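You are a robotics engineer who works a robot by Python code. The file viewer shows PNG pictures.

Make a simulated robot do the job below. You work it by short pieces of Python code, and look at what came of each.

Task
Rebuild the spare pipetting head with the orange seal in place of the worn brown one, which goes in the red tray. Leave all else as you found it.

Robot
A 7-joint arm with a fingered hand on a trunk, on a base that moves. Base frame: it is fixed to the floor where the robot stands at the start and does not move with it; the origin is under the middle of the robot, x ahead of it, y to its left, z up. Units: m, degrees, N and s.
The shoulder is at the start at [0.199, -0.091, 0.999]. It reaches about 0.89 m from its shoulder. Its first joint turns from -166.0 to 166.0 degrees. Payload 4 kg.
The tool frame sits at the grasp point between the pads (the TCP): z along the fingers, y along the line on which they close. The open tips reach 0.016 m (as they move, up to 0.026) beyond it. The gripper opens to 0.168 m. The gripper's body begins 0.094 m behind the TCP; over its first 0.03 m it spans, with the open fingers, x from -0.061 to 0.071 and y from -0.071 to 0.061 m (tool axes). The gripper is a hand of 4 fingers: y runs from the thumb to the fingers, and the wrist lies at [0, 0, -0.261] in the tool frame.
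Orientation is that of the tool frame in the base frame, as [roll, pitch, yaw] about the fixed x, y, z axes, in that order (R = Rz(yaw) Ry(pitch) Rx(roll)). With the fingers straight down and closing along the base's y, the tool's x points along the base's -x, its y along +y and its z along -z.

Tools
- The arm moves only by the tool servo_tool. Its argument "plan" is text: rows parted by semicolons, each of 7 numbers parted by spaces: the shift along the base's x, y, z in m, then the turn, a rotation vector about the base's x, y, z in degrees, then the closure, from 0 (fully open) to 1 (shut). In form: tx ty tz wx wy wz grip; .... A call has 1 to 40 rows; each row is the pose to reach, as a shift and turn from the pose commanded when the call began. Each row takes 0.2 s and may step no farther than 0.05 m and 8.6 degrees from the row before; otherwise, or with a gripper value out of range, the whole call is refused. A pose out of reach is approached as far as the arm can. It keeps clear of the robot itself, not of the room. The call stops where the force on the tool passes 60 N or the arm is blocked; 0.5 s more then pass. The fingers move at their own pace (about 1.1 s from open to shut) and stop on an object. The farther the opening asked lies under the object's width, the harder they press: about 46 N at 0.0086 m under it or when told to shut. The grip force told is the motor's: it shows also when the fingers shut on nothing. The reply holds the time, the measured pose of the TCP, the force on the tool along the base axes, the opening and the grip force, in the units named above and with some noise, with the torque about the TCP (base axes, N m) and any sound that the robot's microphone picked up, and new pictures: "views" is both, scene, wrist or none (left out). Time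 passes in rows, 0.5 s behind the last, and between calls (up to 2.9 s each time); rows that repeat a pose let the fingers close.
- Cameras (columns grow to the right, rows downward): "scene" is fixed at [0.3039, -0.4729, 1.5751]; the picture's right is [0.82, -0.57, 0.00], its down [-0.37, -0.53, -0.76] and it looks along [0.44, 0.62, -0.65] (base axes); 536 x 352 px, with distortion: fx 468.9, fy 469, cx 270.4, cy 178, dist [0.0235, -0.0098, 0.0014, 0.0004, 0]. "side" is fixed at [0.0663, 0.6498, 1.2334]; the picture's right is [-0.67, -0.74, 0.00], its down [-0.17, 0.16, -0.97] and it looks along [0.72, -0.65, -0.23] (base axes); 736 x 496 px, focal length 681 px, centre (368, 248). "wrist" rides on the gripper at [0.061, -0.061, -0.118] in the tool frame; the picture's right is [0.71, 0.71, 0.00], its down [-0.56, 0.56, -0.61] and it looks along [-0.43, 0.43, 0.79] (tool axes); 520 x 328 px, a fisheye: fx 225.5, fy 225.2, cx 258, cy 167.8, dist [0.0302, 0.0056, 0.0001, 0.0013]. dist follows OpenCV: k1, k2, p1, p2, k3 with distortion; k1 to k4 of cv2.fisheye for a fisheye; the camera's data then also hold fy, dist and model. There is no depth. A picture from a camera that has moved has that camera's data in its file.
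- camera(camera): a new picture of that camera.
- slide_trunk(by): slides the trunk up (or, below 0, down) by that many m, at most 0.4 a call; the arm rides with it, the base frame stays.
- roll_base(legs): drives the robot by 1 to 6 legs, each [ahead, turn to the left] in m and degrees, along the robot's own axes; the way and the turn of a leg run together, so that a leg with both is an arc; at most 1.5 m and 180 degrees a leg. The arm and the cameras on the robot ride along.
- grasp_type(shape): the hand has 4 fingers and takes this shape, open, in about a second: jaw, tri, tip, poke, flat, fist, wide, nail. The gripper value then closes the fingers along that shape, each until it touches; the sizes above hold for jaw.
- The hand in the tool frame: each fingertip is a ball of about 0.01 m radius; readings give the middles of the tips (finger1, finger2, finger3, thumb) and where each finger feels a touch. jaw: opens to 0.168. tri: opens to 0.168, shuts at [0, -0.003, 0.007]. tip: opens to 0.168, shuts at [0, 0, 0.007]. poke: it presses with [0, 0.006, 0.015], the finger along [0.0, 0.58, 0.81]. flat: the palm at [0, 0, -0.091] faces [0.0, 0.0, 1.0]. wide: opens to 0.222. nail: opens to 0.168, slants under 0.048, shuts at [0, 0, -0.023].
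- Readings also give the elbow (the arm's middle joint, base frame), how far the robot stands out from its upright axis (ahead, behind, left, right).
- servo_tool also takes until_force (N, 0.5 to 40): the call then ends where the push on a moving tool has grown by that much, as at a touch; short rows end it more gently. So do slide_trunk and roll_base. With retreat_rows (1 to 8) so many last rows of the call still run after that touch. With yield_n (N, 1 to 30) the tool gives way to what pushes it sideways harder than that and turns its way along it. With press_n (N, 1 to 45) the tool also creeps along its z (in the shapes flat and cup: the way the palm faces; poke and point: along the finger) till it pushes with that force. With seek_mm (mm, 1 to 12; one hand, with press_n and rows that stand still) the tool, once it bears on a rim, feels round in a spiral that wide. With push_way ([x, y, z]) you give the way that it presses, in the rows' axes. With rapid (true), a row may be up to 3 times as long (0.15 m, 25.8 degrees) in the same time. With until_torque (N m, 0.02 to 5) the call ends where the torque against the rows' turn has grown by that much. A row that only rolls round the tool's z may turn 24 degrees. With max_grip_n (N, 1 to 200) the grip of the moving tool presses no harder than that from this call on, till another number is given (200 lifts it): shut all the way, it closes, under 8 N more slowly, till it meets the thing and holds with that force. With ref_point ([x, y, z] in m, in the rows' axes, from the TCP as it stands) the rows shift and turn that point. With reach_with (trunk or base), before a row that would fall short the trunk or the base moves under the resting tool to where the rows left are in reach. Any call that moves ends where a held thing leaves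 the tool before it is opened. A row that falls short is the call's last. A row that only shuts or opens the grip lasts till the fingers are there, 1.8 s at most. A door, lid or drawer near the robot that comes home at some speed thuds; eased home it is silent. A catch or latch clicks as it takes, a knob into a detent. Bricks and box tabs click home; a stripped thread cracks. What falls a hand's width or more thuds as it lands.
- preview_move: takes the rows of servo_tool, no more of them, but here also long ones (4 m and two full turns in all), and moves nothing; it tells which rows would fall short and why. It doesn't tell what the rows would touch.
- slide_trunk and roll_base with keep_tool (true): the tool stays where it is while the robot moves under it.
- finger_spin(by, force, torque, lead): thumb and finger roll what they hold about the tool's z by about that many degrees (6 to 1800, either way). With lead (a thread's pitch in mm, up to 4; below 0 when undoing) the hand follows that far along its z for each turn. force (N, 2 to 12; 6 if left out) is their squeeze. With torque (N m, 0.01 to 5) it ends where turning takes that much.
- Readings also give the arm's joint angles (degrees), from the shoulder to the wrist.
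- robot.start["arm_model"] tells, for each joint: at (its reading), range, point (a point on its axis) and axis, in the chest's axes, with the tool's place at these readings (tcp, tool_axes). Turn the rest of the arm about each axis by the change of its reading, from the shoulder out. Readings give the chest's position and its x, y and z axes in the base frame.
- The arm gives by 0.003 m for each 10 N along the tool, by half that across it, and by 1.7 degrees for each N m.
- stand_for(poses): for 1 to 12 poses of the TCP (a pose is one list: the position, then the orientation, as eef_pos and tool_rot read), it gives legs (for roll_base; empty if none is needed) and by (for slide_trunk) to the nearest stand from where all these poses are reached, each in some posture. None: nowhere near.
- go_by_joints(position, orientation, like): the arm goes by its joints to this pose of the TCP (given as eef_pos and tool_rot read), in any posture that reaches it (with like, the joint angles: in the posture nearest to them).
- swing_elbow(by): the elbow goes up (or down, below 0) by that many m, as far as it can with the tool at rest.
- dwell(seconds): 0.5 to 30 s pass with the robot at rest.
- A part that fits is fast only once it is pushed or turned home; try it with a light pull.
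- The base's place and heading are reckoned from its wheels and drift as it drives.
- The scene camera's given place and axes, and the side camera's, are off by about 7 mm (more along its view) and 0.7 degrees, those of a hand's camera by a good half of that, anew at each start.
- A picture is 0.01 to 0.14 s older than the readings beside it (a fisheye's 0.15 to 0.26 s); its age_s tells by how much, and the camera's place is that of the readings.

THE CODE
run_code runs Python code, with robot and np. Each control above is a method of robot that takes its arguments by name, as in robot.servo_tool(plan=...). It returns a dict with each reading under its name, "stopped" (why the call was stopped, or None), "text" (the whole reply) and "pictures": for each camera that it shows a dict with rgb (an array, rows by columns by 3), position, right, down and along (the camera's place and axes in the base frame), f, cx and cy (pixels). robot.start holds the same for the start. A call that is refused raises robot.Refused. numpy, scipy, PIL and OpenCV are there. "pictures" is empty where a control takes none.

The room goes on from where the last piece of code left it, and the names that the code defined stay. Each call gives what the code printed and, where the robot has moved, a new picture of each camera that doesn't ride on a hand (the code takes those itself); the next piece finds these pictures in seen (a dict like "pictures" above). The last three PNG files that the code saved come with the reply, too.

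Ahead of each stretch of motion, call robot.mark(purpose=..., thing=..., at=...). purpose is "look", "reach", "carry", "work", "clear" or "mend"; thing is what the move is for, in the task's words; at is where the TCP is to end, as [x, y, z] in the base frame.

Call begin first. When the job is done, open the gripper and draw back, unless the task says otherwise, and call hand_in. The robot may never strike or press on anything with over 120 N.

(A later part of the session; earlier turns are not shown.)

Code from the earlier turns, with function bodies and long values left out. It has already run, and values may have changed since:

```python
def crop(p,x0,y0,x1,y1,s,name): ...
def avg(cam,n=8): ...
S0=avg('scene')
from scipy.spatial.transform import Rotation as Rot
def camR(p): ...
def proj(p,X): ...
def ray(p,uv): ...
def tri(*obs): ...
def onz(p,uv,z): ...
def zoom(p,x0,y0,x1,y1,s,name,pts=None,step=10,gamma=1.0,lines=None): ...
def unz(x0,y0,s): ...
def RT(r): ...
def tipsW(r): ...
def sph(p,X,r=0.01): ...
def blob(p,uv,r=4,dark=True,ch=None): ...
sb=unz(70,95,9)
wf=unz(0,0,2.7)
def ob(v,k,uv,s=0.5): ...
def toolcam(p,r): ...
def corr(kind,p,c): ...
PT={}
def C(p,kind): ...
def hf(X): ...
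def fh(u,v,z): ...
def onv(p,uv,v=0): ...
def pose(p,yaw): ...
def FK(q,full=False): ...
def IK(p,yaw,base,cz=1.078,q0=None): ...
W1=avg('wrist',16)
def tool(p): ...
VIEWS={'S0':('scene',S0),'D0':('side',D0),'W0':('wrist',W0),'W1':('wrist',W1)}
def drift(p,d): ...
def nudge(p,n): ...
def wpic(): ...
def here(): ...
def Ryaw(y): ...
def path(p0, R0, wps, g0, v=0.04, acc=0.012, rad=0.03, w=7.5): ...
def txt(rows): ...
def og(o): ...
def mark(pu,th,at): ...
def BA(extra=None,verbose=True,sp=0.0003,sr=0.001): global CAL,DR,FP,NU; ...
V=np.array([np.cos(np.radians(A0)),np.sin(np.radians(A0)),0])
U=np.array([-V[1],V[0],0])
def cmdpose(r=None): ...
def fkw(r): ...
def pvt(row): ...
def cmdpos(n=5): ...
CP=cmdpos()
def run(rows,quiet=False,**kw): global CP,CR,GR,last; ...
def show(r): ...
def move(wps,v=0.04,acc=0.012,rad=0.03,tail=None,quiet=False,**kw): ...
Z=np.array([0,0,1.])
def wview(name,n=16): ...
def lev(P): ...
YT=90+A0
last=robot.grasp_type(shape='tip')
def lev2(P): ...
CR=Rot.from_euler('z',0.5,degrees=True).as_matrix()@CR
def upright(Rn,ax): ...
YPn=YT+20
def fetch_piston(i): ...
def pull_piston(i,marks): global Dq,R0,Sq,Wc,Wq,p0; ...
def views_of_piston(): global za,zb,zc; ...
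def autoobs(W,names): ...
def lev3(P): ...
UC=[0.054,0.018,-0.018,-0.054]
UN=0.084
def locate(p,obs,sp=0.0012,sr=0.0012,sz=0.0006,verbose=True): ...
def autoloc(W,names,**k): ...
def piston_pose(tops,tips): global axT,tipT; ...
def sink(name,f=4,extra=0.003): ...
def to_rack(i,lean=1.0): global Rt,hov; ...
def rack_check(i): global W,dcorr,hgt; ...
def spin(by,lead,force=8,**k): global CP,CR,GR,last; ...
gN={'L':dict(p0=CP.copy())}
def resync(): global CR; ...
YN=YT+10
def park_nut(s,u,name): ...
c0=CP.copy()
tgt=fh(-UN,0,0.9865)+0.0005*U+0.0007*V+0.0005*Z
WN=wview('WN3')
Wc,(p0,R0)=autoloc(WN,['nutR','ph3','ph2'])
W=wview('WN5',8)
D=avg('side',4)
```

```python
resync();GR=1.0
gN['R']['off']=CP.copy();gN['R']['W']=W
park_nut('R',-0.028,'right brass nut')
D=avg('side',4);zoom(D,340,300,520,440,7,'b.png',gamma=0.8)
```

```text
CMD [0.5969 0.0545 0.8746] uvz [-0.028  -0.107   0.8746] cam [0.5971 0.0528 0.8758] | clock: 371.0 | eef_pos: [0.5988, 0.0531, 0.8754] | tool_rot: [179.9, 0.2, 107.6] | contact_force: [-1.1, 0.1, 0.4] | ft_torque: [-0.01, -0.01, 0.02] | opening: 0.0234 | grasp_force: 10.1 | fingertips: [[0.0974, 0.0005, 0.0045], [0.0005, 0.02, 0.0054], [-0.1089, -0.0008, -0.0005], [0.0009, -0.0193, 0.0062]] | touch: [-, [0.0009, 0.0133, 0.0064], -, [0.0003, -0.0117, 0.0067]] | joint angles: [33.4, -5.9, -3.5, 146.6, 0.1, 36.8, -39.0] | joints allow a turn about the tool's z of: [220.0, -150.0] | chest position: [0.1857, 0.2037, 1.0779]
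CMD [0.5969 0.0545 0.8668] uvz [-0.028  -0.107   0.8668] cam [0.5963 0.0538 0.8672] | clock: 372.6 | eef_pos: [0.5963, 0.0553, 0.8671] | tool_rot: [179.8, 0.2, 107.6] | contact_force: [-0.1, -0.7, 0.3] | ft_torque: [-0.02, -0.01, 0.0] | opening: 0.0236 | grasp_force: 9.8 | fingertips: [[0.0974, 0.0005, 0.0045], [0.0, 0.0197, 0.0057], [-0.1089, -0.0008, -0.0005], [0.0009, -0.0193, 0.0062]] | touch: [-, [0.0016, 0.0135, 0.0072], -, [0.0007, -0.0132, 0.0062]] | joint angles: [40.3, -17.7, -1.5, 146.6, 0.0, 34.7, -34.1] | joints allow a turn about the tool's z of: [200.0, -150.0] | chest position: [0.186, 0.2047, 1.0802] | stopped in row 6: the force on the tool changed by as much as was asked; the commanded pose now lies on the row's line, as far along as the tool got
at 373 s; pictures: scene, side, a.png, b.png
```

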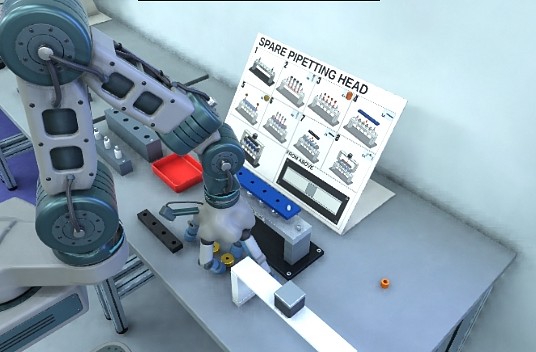

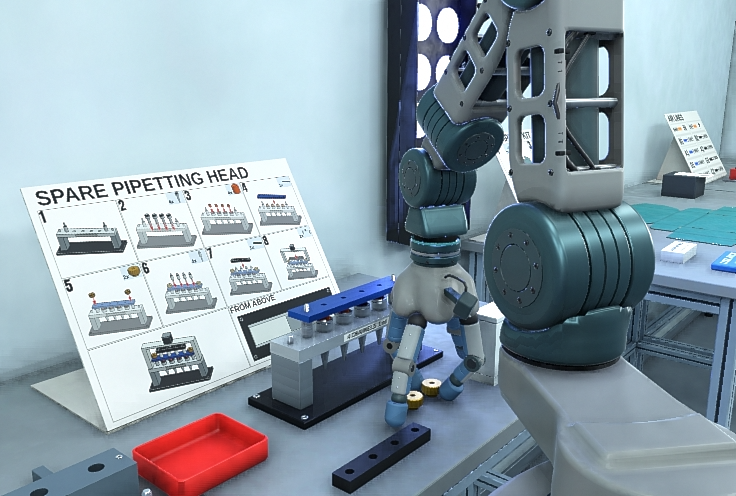

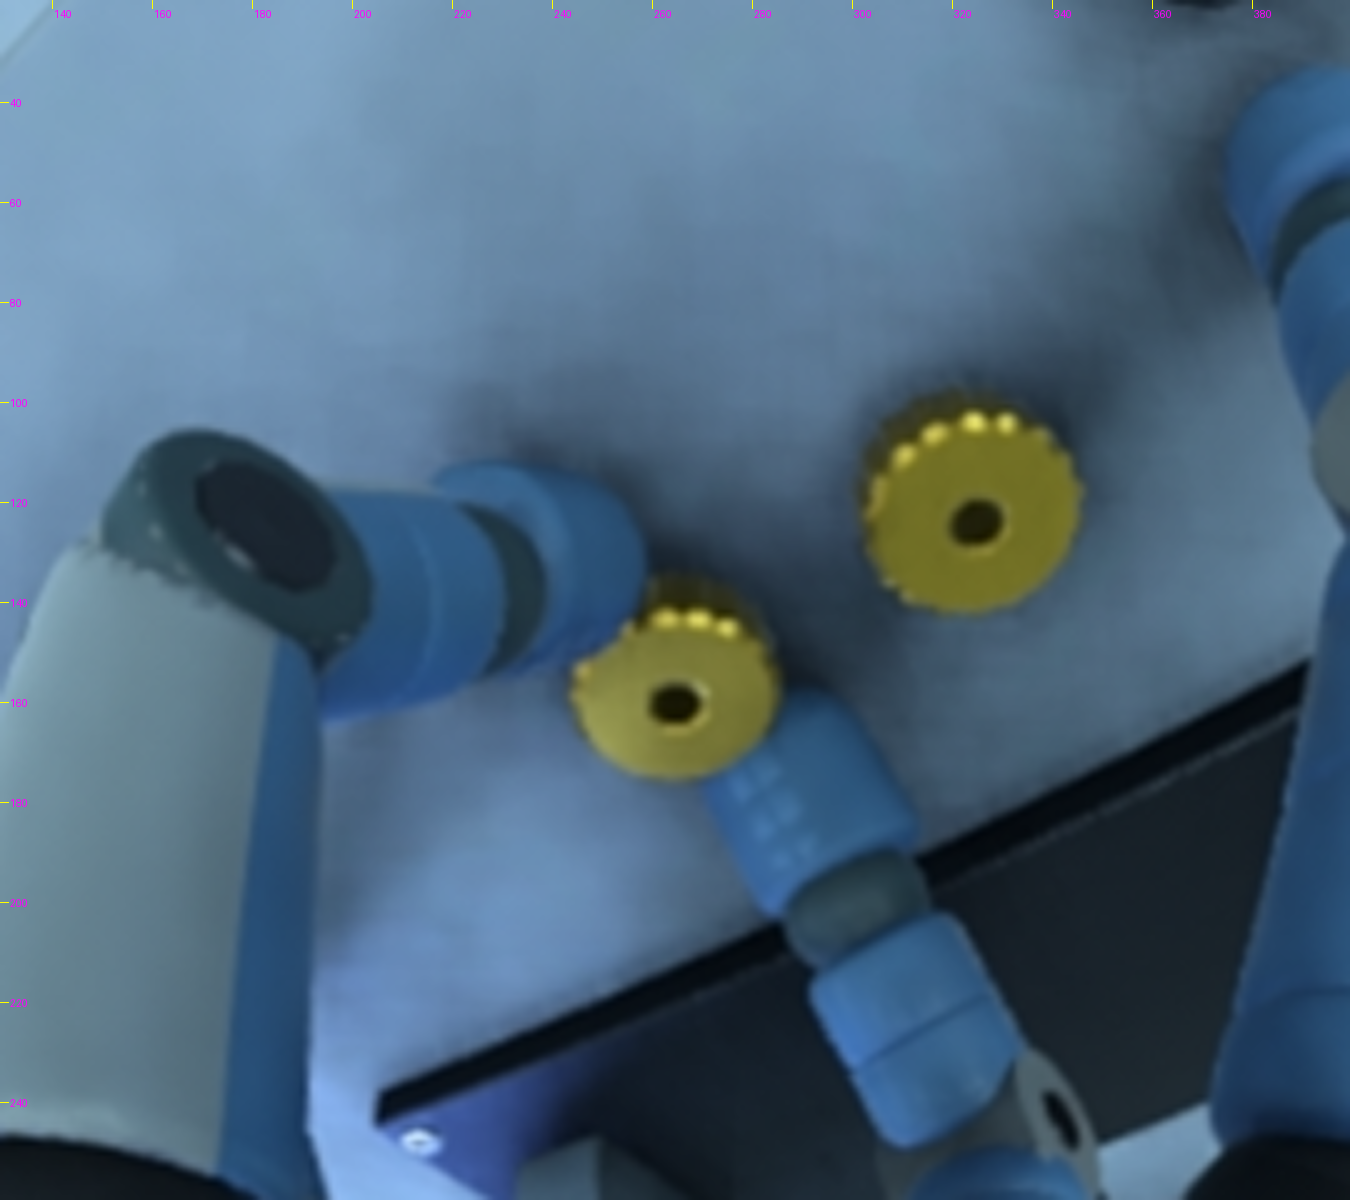

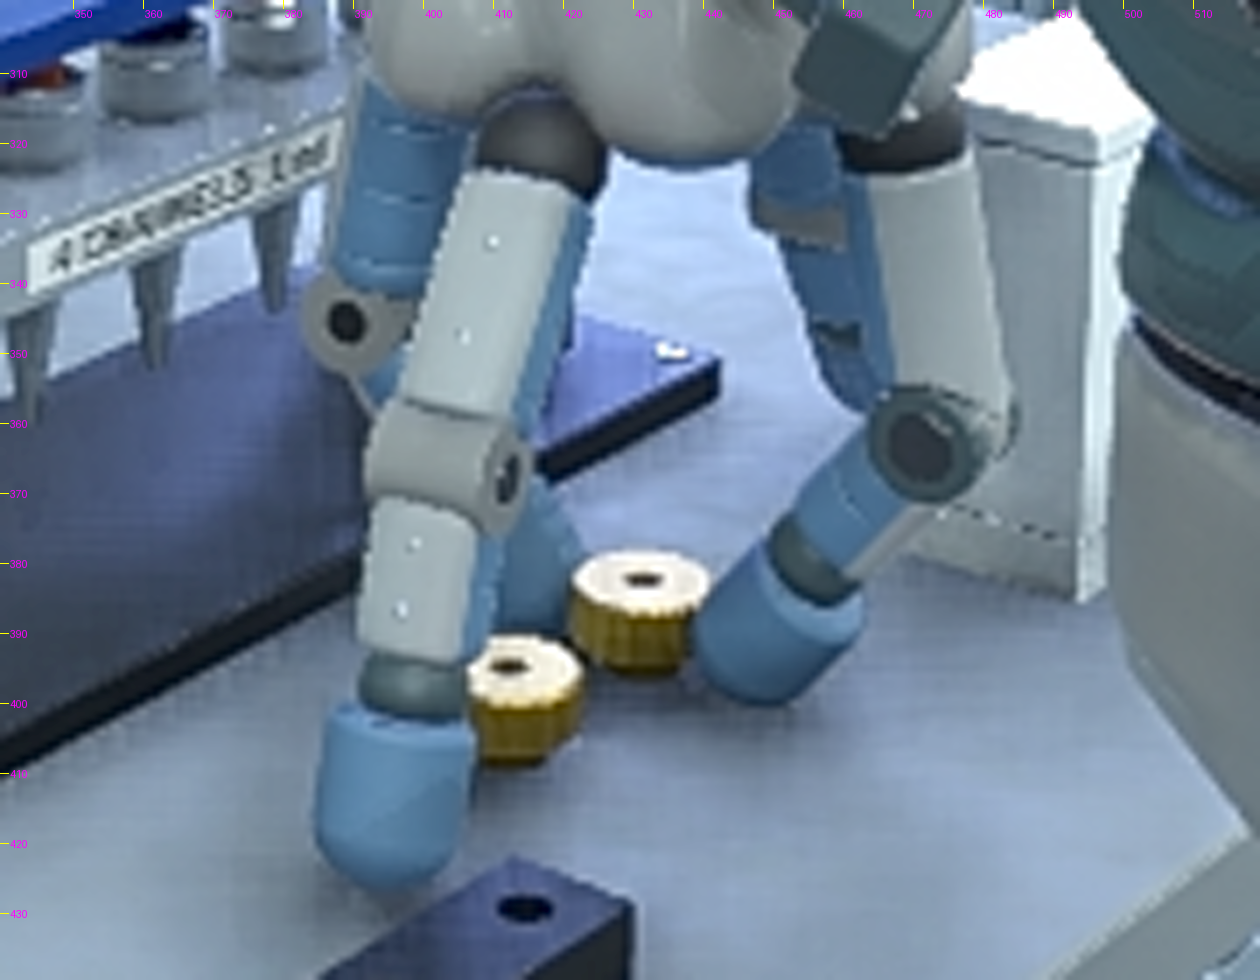

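```python
c0=CP.copy();mark('clear','right brass nut',c0+Z*0.04)
run([[0,0,0,0,0,0,og(0.04)]],quiet=True)
tgt=fh(0,0,0.9712)+0.0003*U+0.0007*V
mark('reach','blue plate',tgt)
move([(c0+Z*0.145,None,None,0.035),(tgt+Z*0.05,YT,og(0.05)),(tgt,None,None,0.016)],rad=0.028)
WP=wview('WP0');Wc,(p0,R0)=autoloc(WP,['ph0','ph1','ph2','ph3']);print('actual',hf(p0),Rot.from_matrix(R0).as_euler('xyz',degrees=True))
zoom(WP,100,0,420,270,4.3,'a.png',step=20,pts=proj(Wc,[PT['ph%d'%i] for i in range(4)]+[PT['plFL'],PT['plBL'],PT['plFR'],PT['plBR']]))
D=avg('side',4);zoom(D,260,220,440,350,7,'b.png',gamma=0.7)
Wr2=VIEWS['Wr2'][1];Wc2=C(Wr2,'wrist');Wc1=C(nudge(W1,NU['W1']),'wrist');Sc=C(S0,'scene');z1=unz(170,70,8)
print('far corner R',[hf(x) for x in [tri((Wc2,wf(706,640)),(Sc,sb(1055,350)),(Wc1,z1(112,722)))[0]]],tri((Wc2,wf(706,640)),(Sc,sb(1055,350)))[1])
for k,uv in dict(r1=sb(642,195),r2=sb(775,140),r3=sb(793,160),r4=sb(665,215),r5=sb(902,395),r6=sb(1035,330),r7=sb(1055,350),r8=sb(925,415)).items(): print(k,hf(onz(Sc,uv,0.862)))
print(hf(PT['restscrew']),hf(PT['bc0']),hf(PT['b1']))
```

```text
CMD [0.7001 0.0964 0.9712] uvz [0.0003 0.0007 0.9712] cam [0.7004 0.0948 0.9706] | clock: 376.9 | eef_pos: [0.7008, 0.0947, 0.9706] | tool_rot: [179.8, -0.1, 97.3] | contact_force: [0.3, -0.3, -0.4] | ft_torque: [0.0, 0.01, -0.02] | opening: 0.0499 | grasp_force: 0.2 | fingertips: [[0.1238, -0.0002, -0.0133], [0.0002, 0.0342, 0.0069], [-0.1238, 0.0001, -0.013], [-0.0001, -0.0347, 0.0066]] | joint angles: [29.4, -13.7, 0.5, 118.8, -0.4, 60.3, -16.7] | joints allow a turn about the tool's z of: [210.0, -160.0] | chest position: [0.1861, 0.2047, 1.0802]
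nudge mm [-0.9 -0.5  0.5] deg [-0.01 -0.    0.  ] res [array([ 0.1, -0.1]), array([-0.1,  0.1]), array([-0.1, -0. ]), array([-0.1,  0.2])]
actual [-0.0011 -0.0001  0.9713] [179.72732123  -0.09220435  97.31227909]
far corner R [array([0.3798, 0.0904, 0.8546])] [array([-0.4, -0.7]), array([ 0.2, -0.4])]
r1 [0.5252 0.0394 0.862 ]
r2 [0.5249 0.0865 0.862 ]
r3 [0.5114 0.0842 0.862 ]
r4 [0.5109 0.0387 0.862 ]
r5 [0.384  0.0386 0.862 ]
r6 [0.3855 0.0858 0.862 ]
r7 [0.3731 0.0841 0.862 ]
r8 [0.3714 0.0379 0.862 ]
[0.448  0.0622 0.8543] [ 0.3455 -0.0092  0.9059] [ 0.4239 -0.0287  0.9059]
at 377 s; pictures: scene, side, a.png, b.png
```

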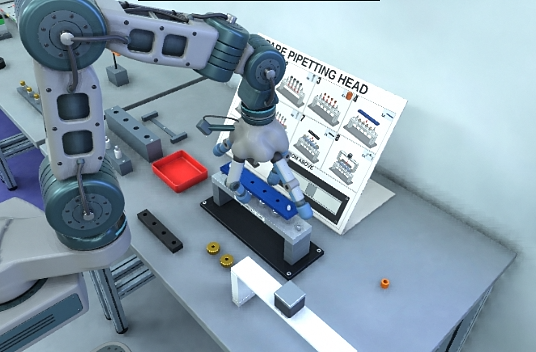

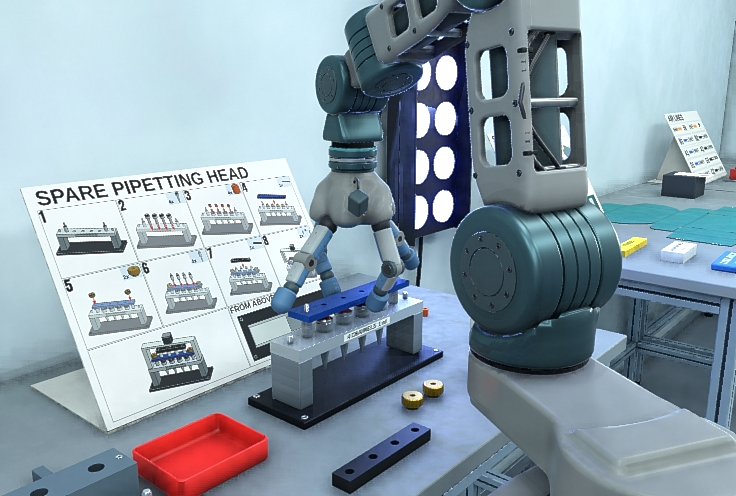

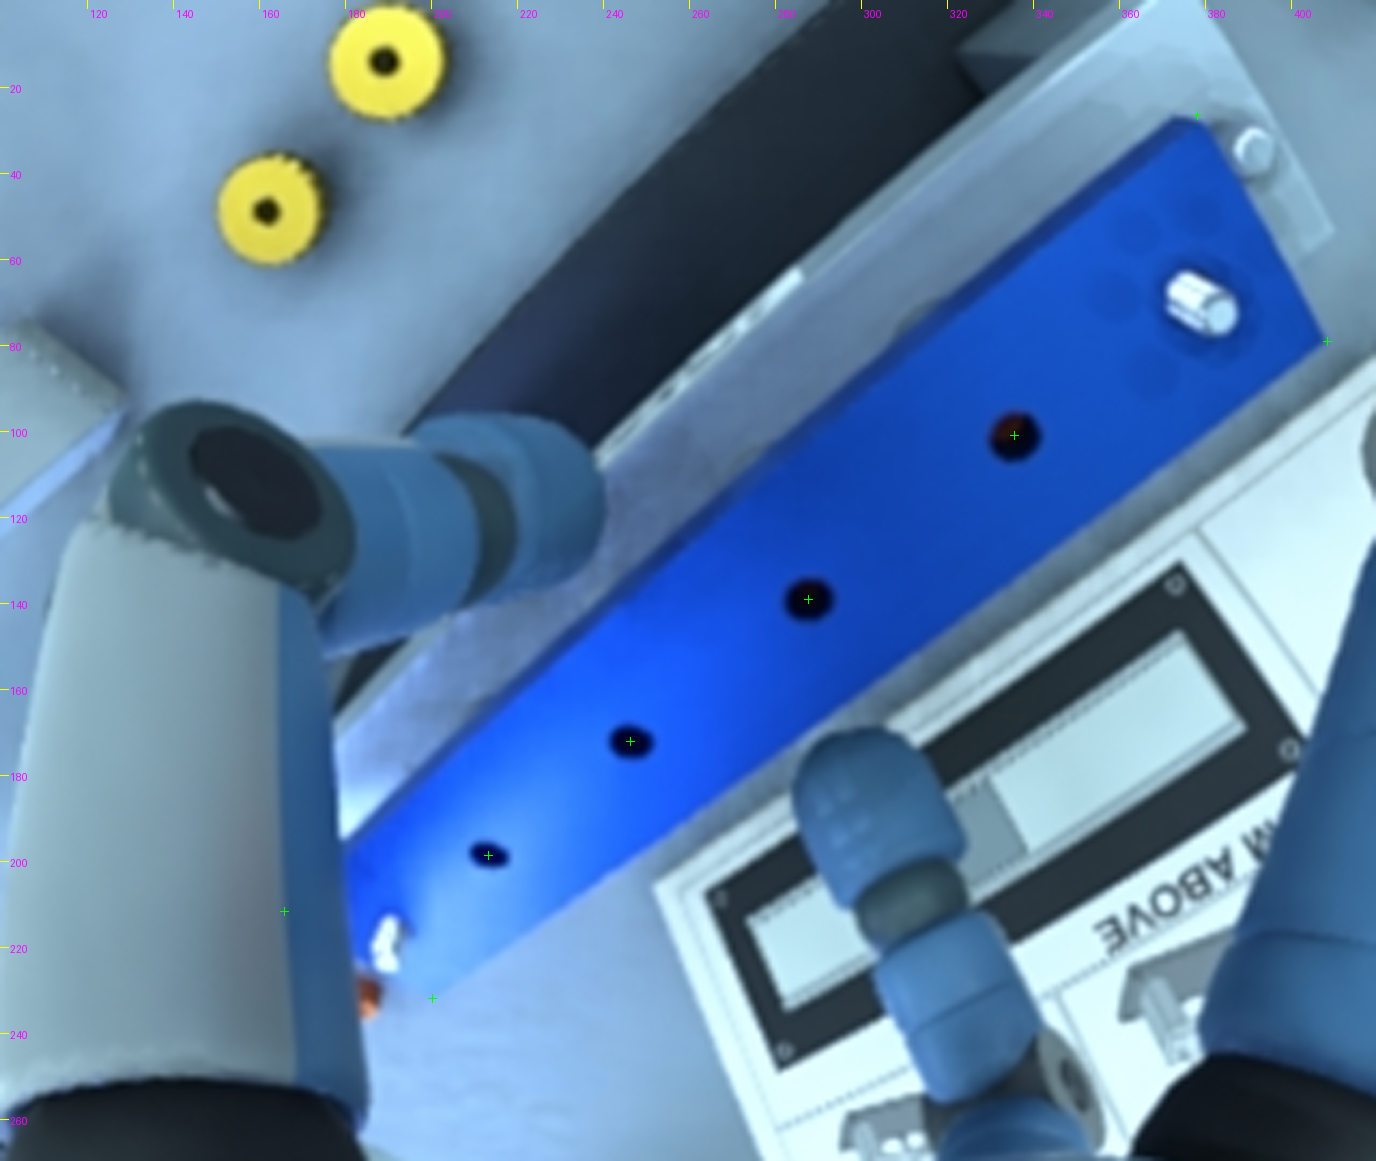

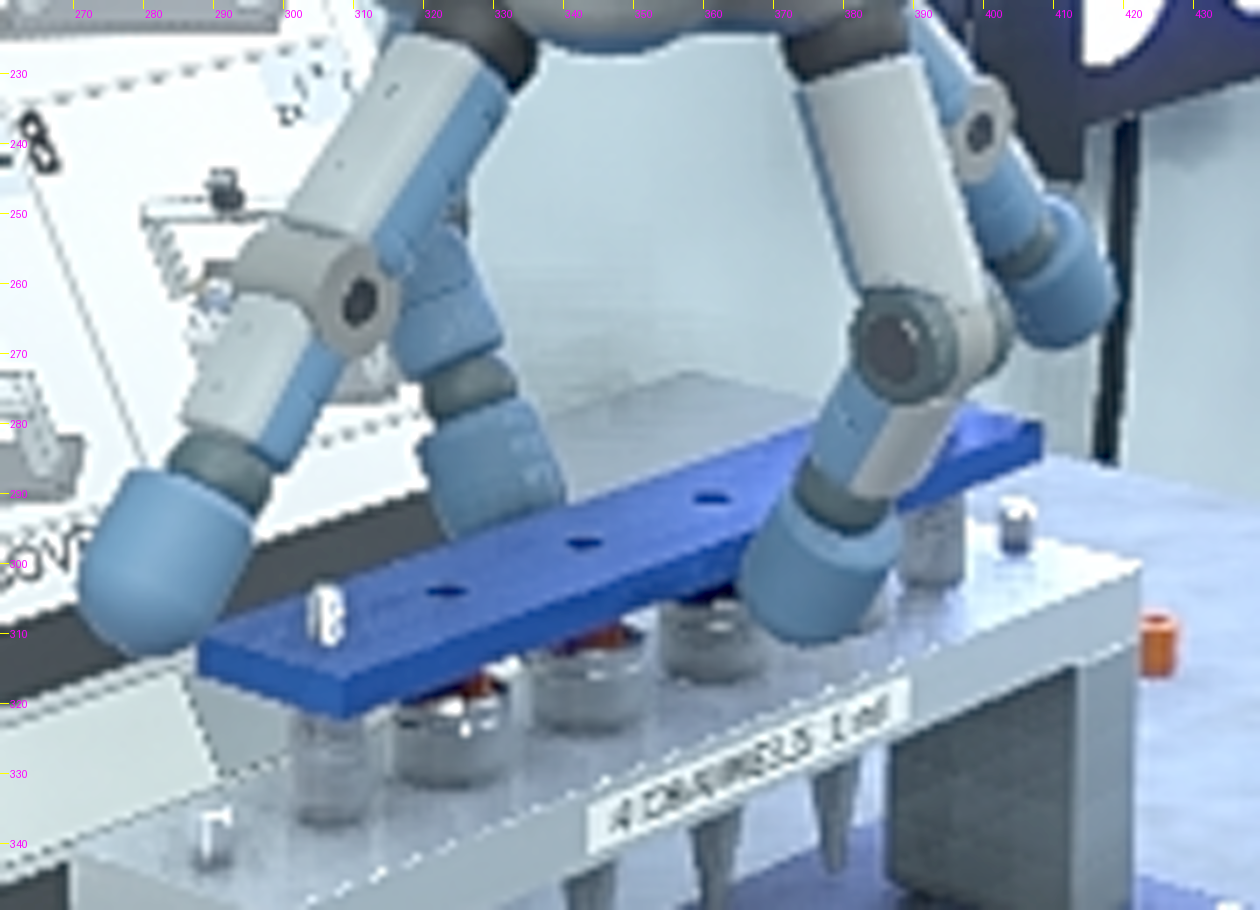

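```python
d=0.0008*U
run([[d[0],d[1],0,0,0,0,og(0.044)],[d[0],d[1],0,0,0,0,og(0.024)]],max_grip_n=18)
gT=dict(p=CP.copy(),R=CR.copy())
avg('wrist',10);gT['W']=wview('WP1',12)
RP=fh(0.448,0.064,0.862+0.0096)
mark('carry','blue plate',RP)
move([(CP+Z*0.026,)],v=0.005,until_force=10)
gT['Wup']=wview('WP2');gT['tips']=np.array(last['fingertips']);DP=avg('side',4)
zoom(gT['Wup'],100,0,440,270,4,'a.png',step=20);zoom(DP,260,220,440,350,7,'b.png',gamma=0.7)
```

```text
CMD [0.7    0.0971 0.9712] uvz [0.0011 0.0007 0.9712] cam [0.6995 0.0955 0.9694] | clock: 378.6 | eef_pos: [0.7001, 0.0959, 0.9714] | tool_rot: [179.8, -0.1, 97.3] | contact_force: [-0.2, 0.3, 0.7] | ft_torque: [0.02, 0.03, -0.02] | opening: 0.0404 | grasp_force: 17.9 | fingertips: [[0.1118, 0.0006, -0.003], [0.0003, 0.0227, 0.0052], [-0.1117, -0.0007, -0.0027], [0.0, -0.0266, 0.0041]] | touch: [-, [0.0001, 0.0168, 0.0041], -, [0.0002, -0.0185, 0.0042]] | joint angles: [29.3, -13.7, 0.4, 119.1, -0.4, 60.2, -16.5] | joints allow a turn about the tool's z of: [210.0, -160.0] | chest position: [0.1861, 0.2047, 1.0802]
CMD [0.7    0.0972 0.9973] uvz [0.0011 0.0007 0.9973] cam [0.7019 0.0975 0.9962] | clock: 380.1 | eef_pos: [0.7019, 0.0978, 0.9969] | tool_rot: [179.6, 0.0, 97.3] | contact_force: [0.7, 0.0, -1.2] | ft_torque: [0.01, 0.02, 0.03] | opening: 0.0403 | grasp_force: 17.5 | fingertips: [[0.1048, -0.0001, 0.0007], [0.0003, 0.0227, 0.0052], [-0.1066, 0.0006, -0.0002], [0.0, -0.0266, 0.0041]] | touch: [[0.0971, 0.0011, 0.0026], [0.0, 0.0172, 0.0056], [-0.0982, -0.0001, 0.001], [-0.0004, -0.0191, 0.0038]] | joint angles: [29.0, -13.5, -1.5, 115.7, -0.4, 65.5, -16.4] | joints allow a turn about the tool's z of: [200.0, -160.0] | chest position: [0.186, 0.2047, 1.0802]
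at 380 s; pictures: scene, side, a.png, b.png
```

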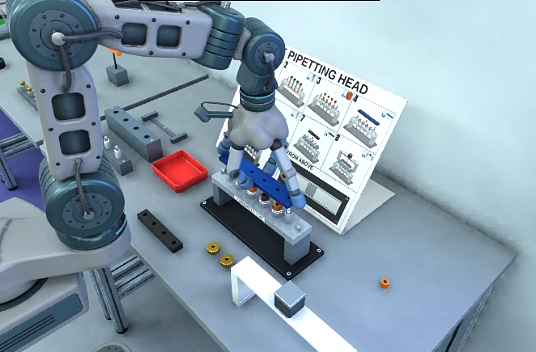

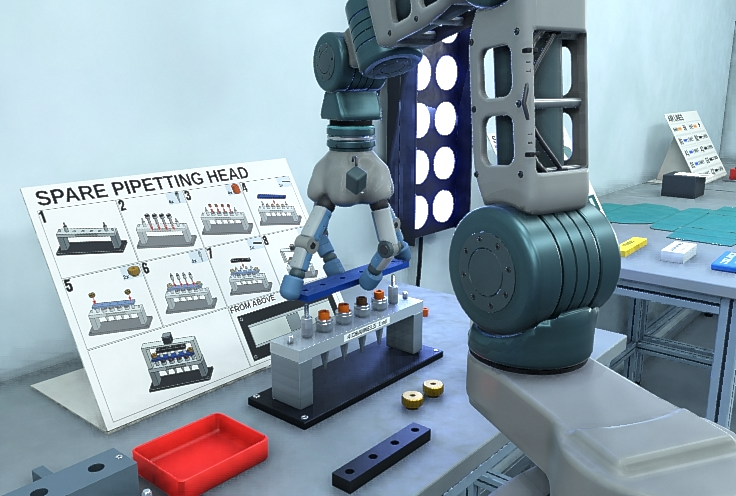

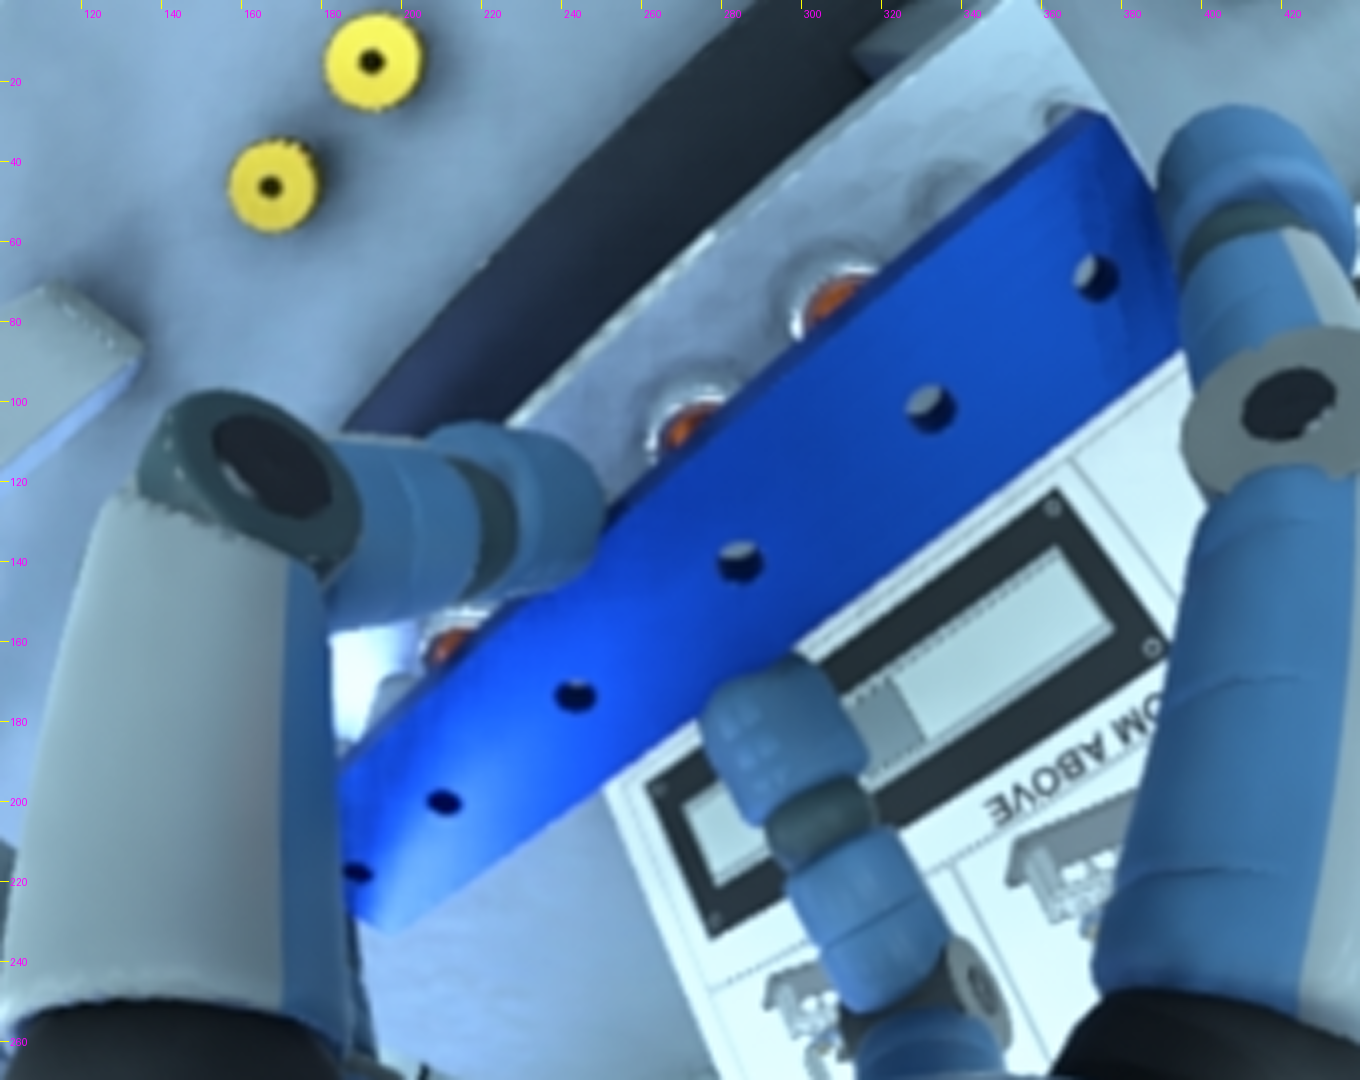

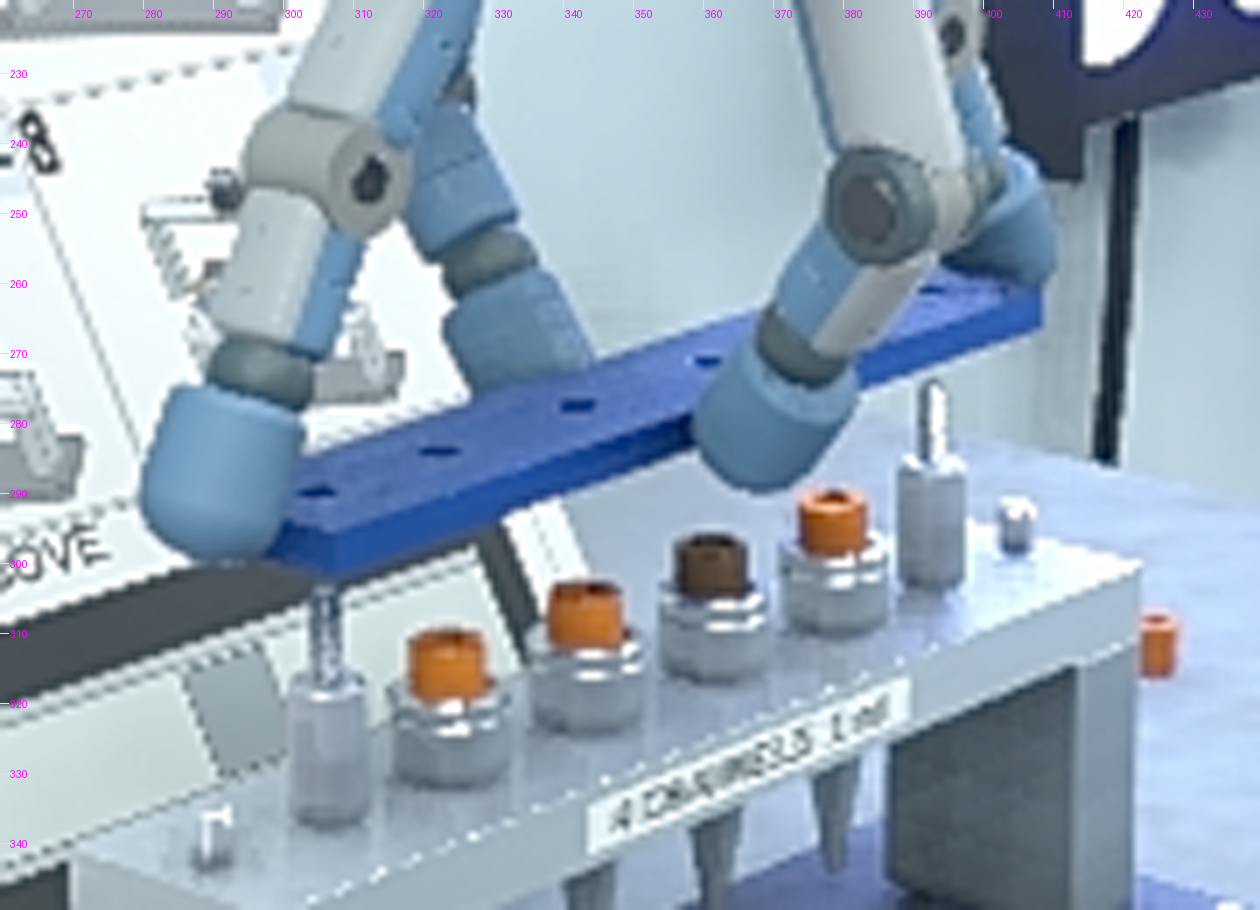

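```python
move([(CP+Z*0.015,),(fh(0.25,0.02,1.012),),(RP+Z*0.13,),(RP+Z*0.012,None,None,0.025)],rad=0.04)
W=wview('WP3');Wc=C(W,'wrist')
zoom(W,0,0,520,328,2.7,'a.png',step=20,pts=proj(Wc,[fh(u,v,0.862) for u in(0.372,0.385,0.511,0.525) for v in(0.039,0.085)]+[PT['b%d'%i] for i in range(4)]))
S=avg('scene',4);zoom(S,90,60,230,170,9,'b.png')
```

```text
CMD [0.7056 0.5485 0.8836] uvz [0.448  0.064  0.8836] cam [0.7057 0.5477 0.8832] | clock: 384.5 | eef_pos: [0.7062, 0.5496, 0.8844] | tool_rot: [179.6, -0.1, 97.4] | contact_force: [0.4, -0.1, -0.9] | ft_torque: [-0.01, 0.0, -0.01] | opening: 0.04 | grasp_force: 18.0 | fingertips: [[0.1048, -0.0001, 0.0007], [0.0003, 0.0227, 0.0052], [-0.1056, -0.0004, 0.0], [0.0, -0.0266, 0.0041]] | touch: [[0.0976, -0.0001, 0.0025], [-0.0002, 0.0163, 0.0037], [-0.0979, 0.0001, 0.0011], [0.0004, -0.0191, 0.0042]] | joint angles: [-17.2, -18.3, 29.3, 98.1, 0.2, 52.3, 34.1] | joints allow a turn about the tool's z of: [150.0, -210.0] | chest position: [0.1861, 0.205, 1.0802]
at 385 s; pictures: scene, side, a.png, b.png
```

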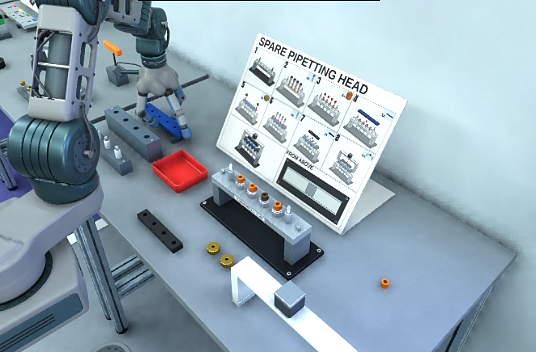

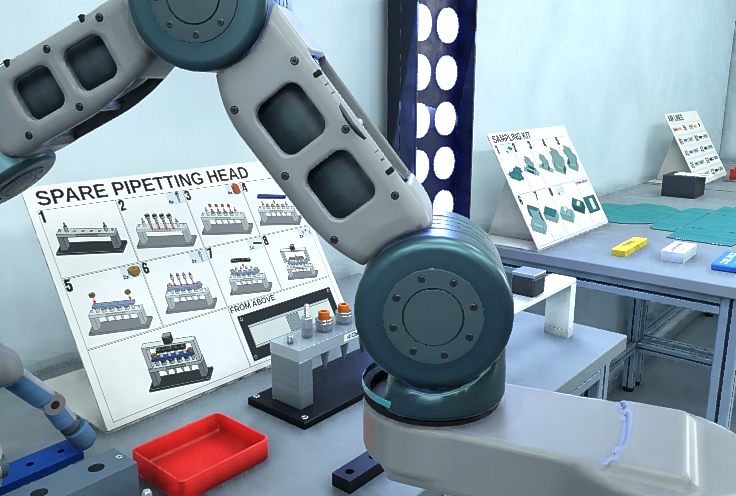

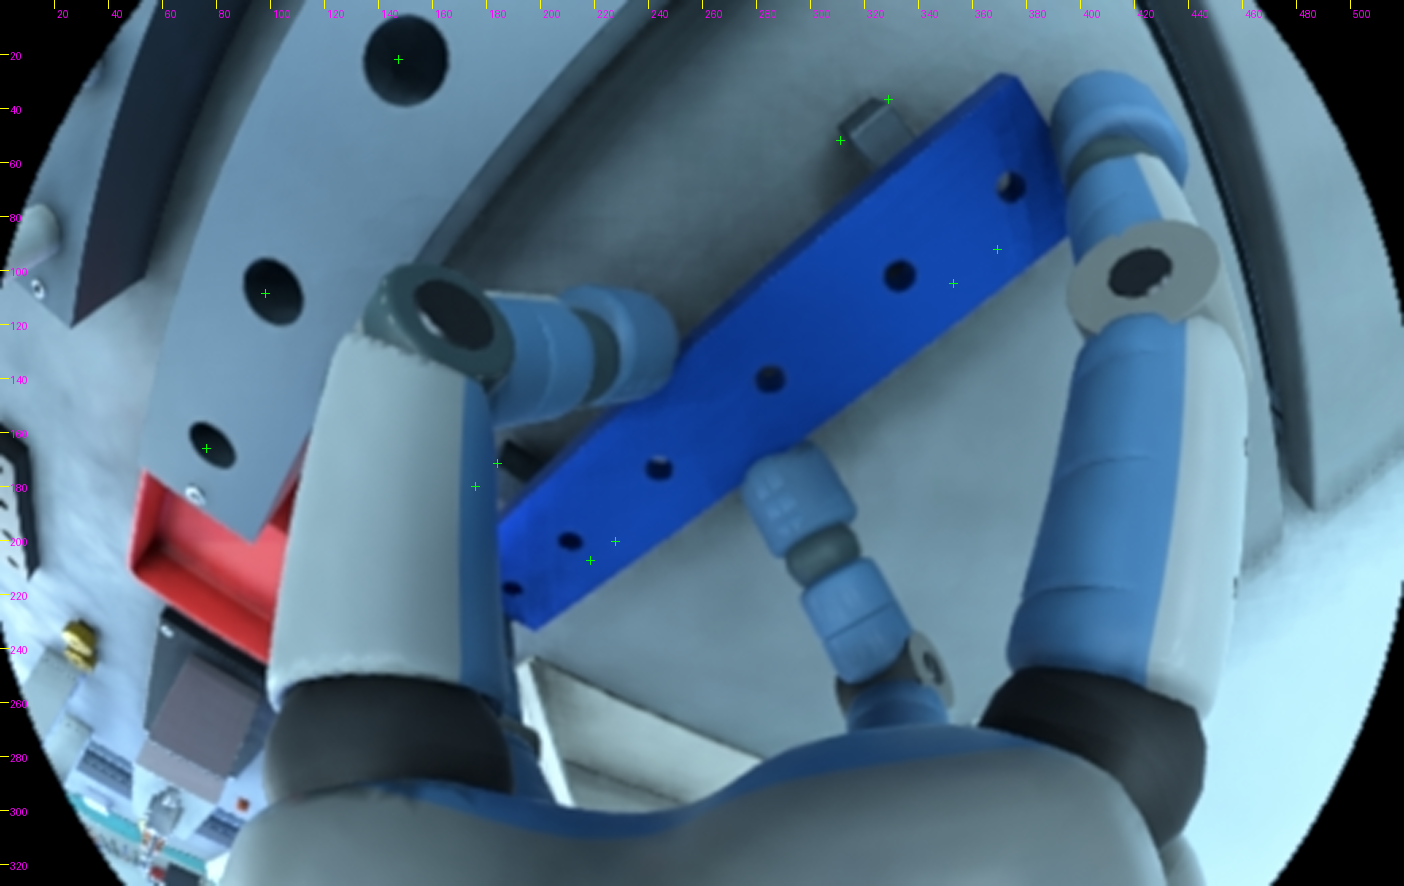

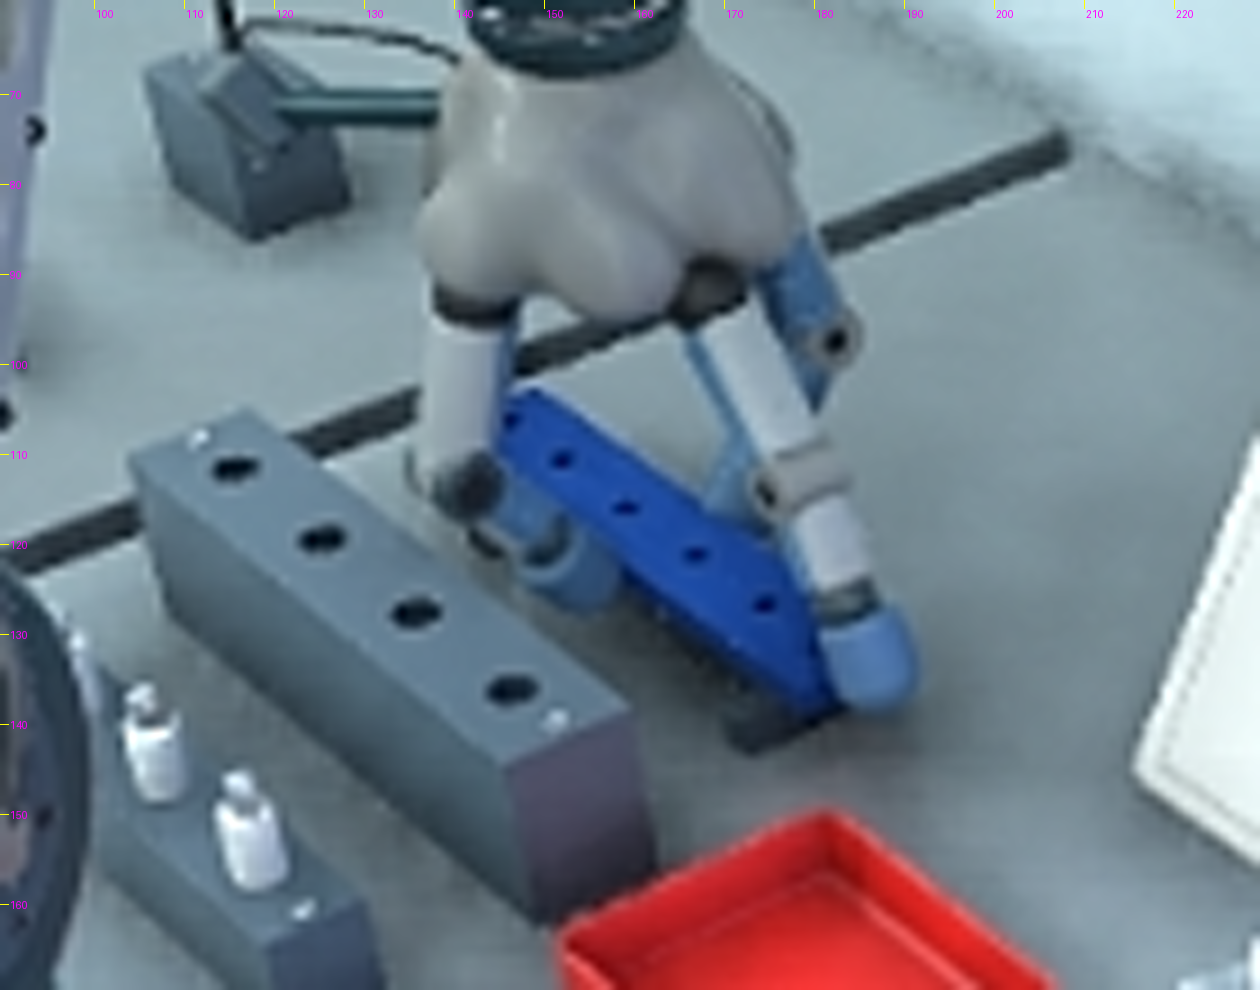

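```python
move([(RP+0.001*V-Z*0.008,)],v=0.003,until_force=3)
gT['park']=CP.copy();gT['Wpark']=wview('WP4',8);zoom(gT['Wpark'],100,0,440,270,4,'a.png',step=20)
```

```text
CMD [0.7062 0.5485 0.8735] uvz [0.448  0.0645 0.8735] cam [0.7065 0.549  0.8734] | clock: 386.2 | eef_pos: [0.7062, 0.5498, 0.8734] | tool_rot: [179.6, -0.3, 97.3] | contact_force: [0.0, -1.7, -0.3] | ft_torque: [0.15, 0.01, -0.02] | opening: 0.04 | grasp_force: 18.3 | fingertips: [[0.1067, 0.0003, 0.0006], [-0.0001, 0.0235, 0.0039], [-0.1056, -0.0004, 0.0], [0.0, -0.0266, 0.0041]] | touch: [[0.0979, 0.0001, 0.0019], [0.0007, 0.0154, 0.0047], [-0.0977, -0.0003, 0.002], [0.0006, -0.0197, 0.0045]] | joint angles: [-17.1, -18.3, 30.5, 98.4, 0.0, 50.6, 34.1] | joints allow a turn about the tool's z of: [150.0, -210.0] | chest position: [0.186, 0.2048, 1.0802] | stopped in row 6: the force on the tool changed by as much as was asked; the commanded pose now lies on the row's line, as far along as the tool got
at 386 s; pictures: scene, side, a.png
```

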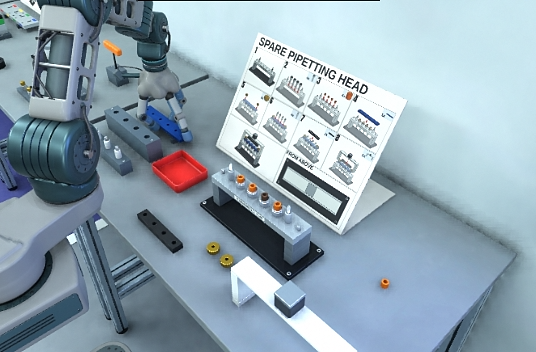

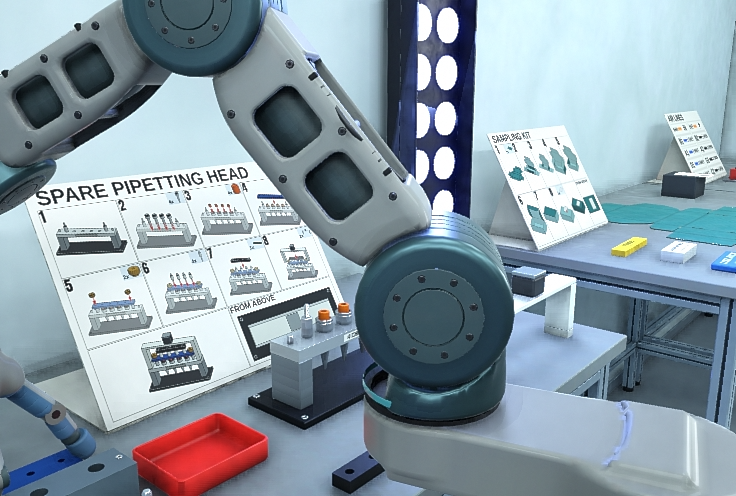

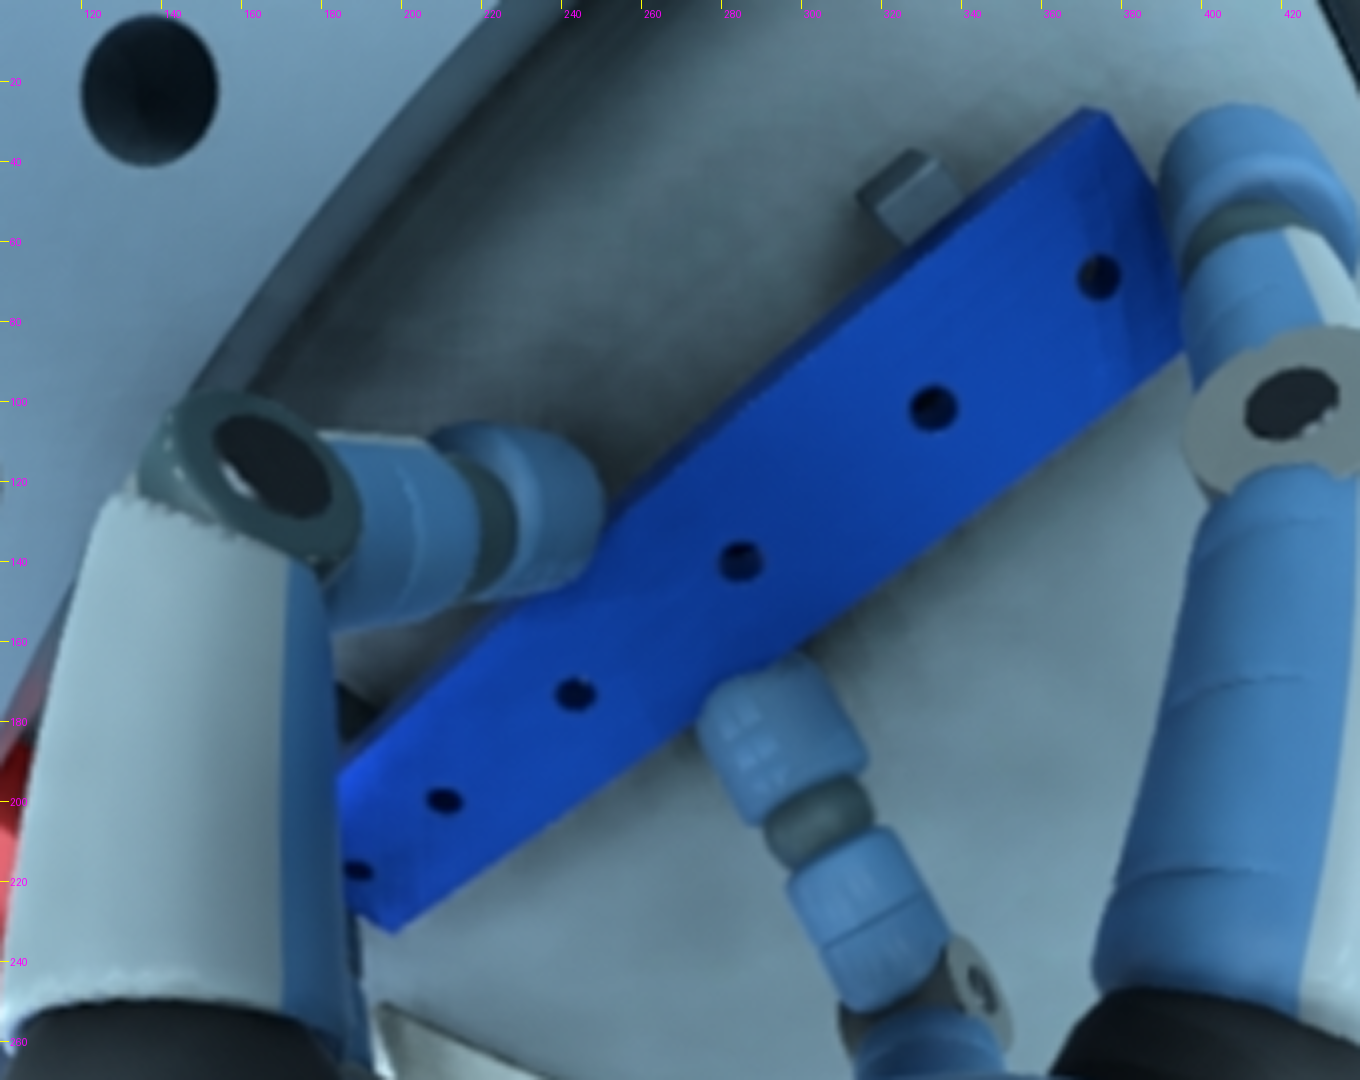

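```python
c0=CP.copy();mark('clear','blue plate',c0+Z*0.06)
run([[0,0,0,0,0,0,og(0.05)]],quiet=True)
gT['Wrel']=wview('WP5',8)
hov=fh(UC[2],0,0.995)+0.0008*U+0.0008*V
mark('reach','worn brown seal',hov-Z*0.029)
move([(c0+Z*0.145,None,None,0.035),(fh(0.25,0.02,1.025),YPn-8),(hov+Z*0.03,YPn,og(0.034)),(hov,None,None,0.016)],rad=0.03)
WS=wview('WS0',24);DS=avg('side',6);SS=avg('scene',6)
zoom(WS,150,40,400,220,5.5,'a.png',step=20,gamma=0.8,pts=proj(C(WS,'wrist'),[fh(u,0,0.961) for u in UC]));zoom(DP,330,280,400,325,19,'b.png',gamma=0.8,step=5);zoom(gT['Wrel'],100,0,440,270,4,'c.png',step=20)
```

```text
CMD [0.7025 0.079  0.995 ] uvz [-0.0172  0.0008  0.995 ] cam [0.7014 0.0768 0.9945] | clock: 391.7 | eef_pos: [0.7018, 0.0781, 0.9945] | tool_rot: [179.9, -0.1, 117.5] | contact_force: [-0.3, 0.0, -0.3] | ft_torque: [0.03, 0.0, 0.0] | opening: 0.0339 | grasp_force: 0.1 | fingertips: [[0.1248, -0.0001, -0.0129], [-0.0003, 0.0272, 0.0071], [-0.1241, 0.0004, -0.013], [-0.0005, -0.026, 0.0065]] | joint angles: [31.0, -13.0, 0.4, 114.1, -0.5, 65.5, -39.0] | joints allow a turn about the tool's z of: [230.0, -140.0] | chest position: [0.186, 0.2047, 1.0802]
at 392 s; pictures: scene, side, a.png, b.png, c.png
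```

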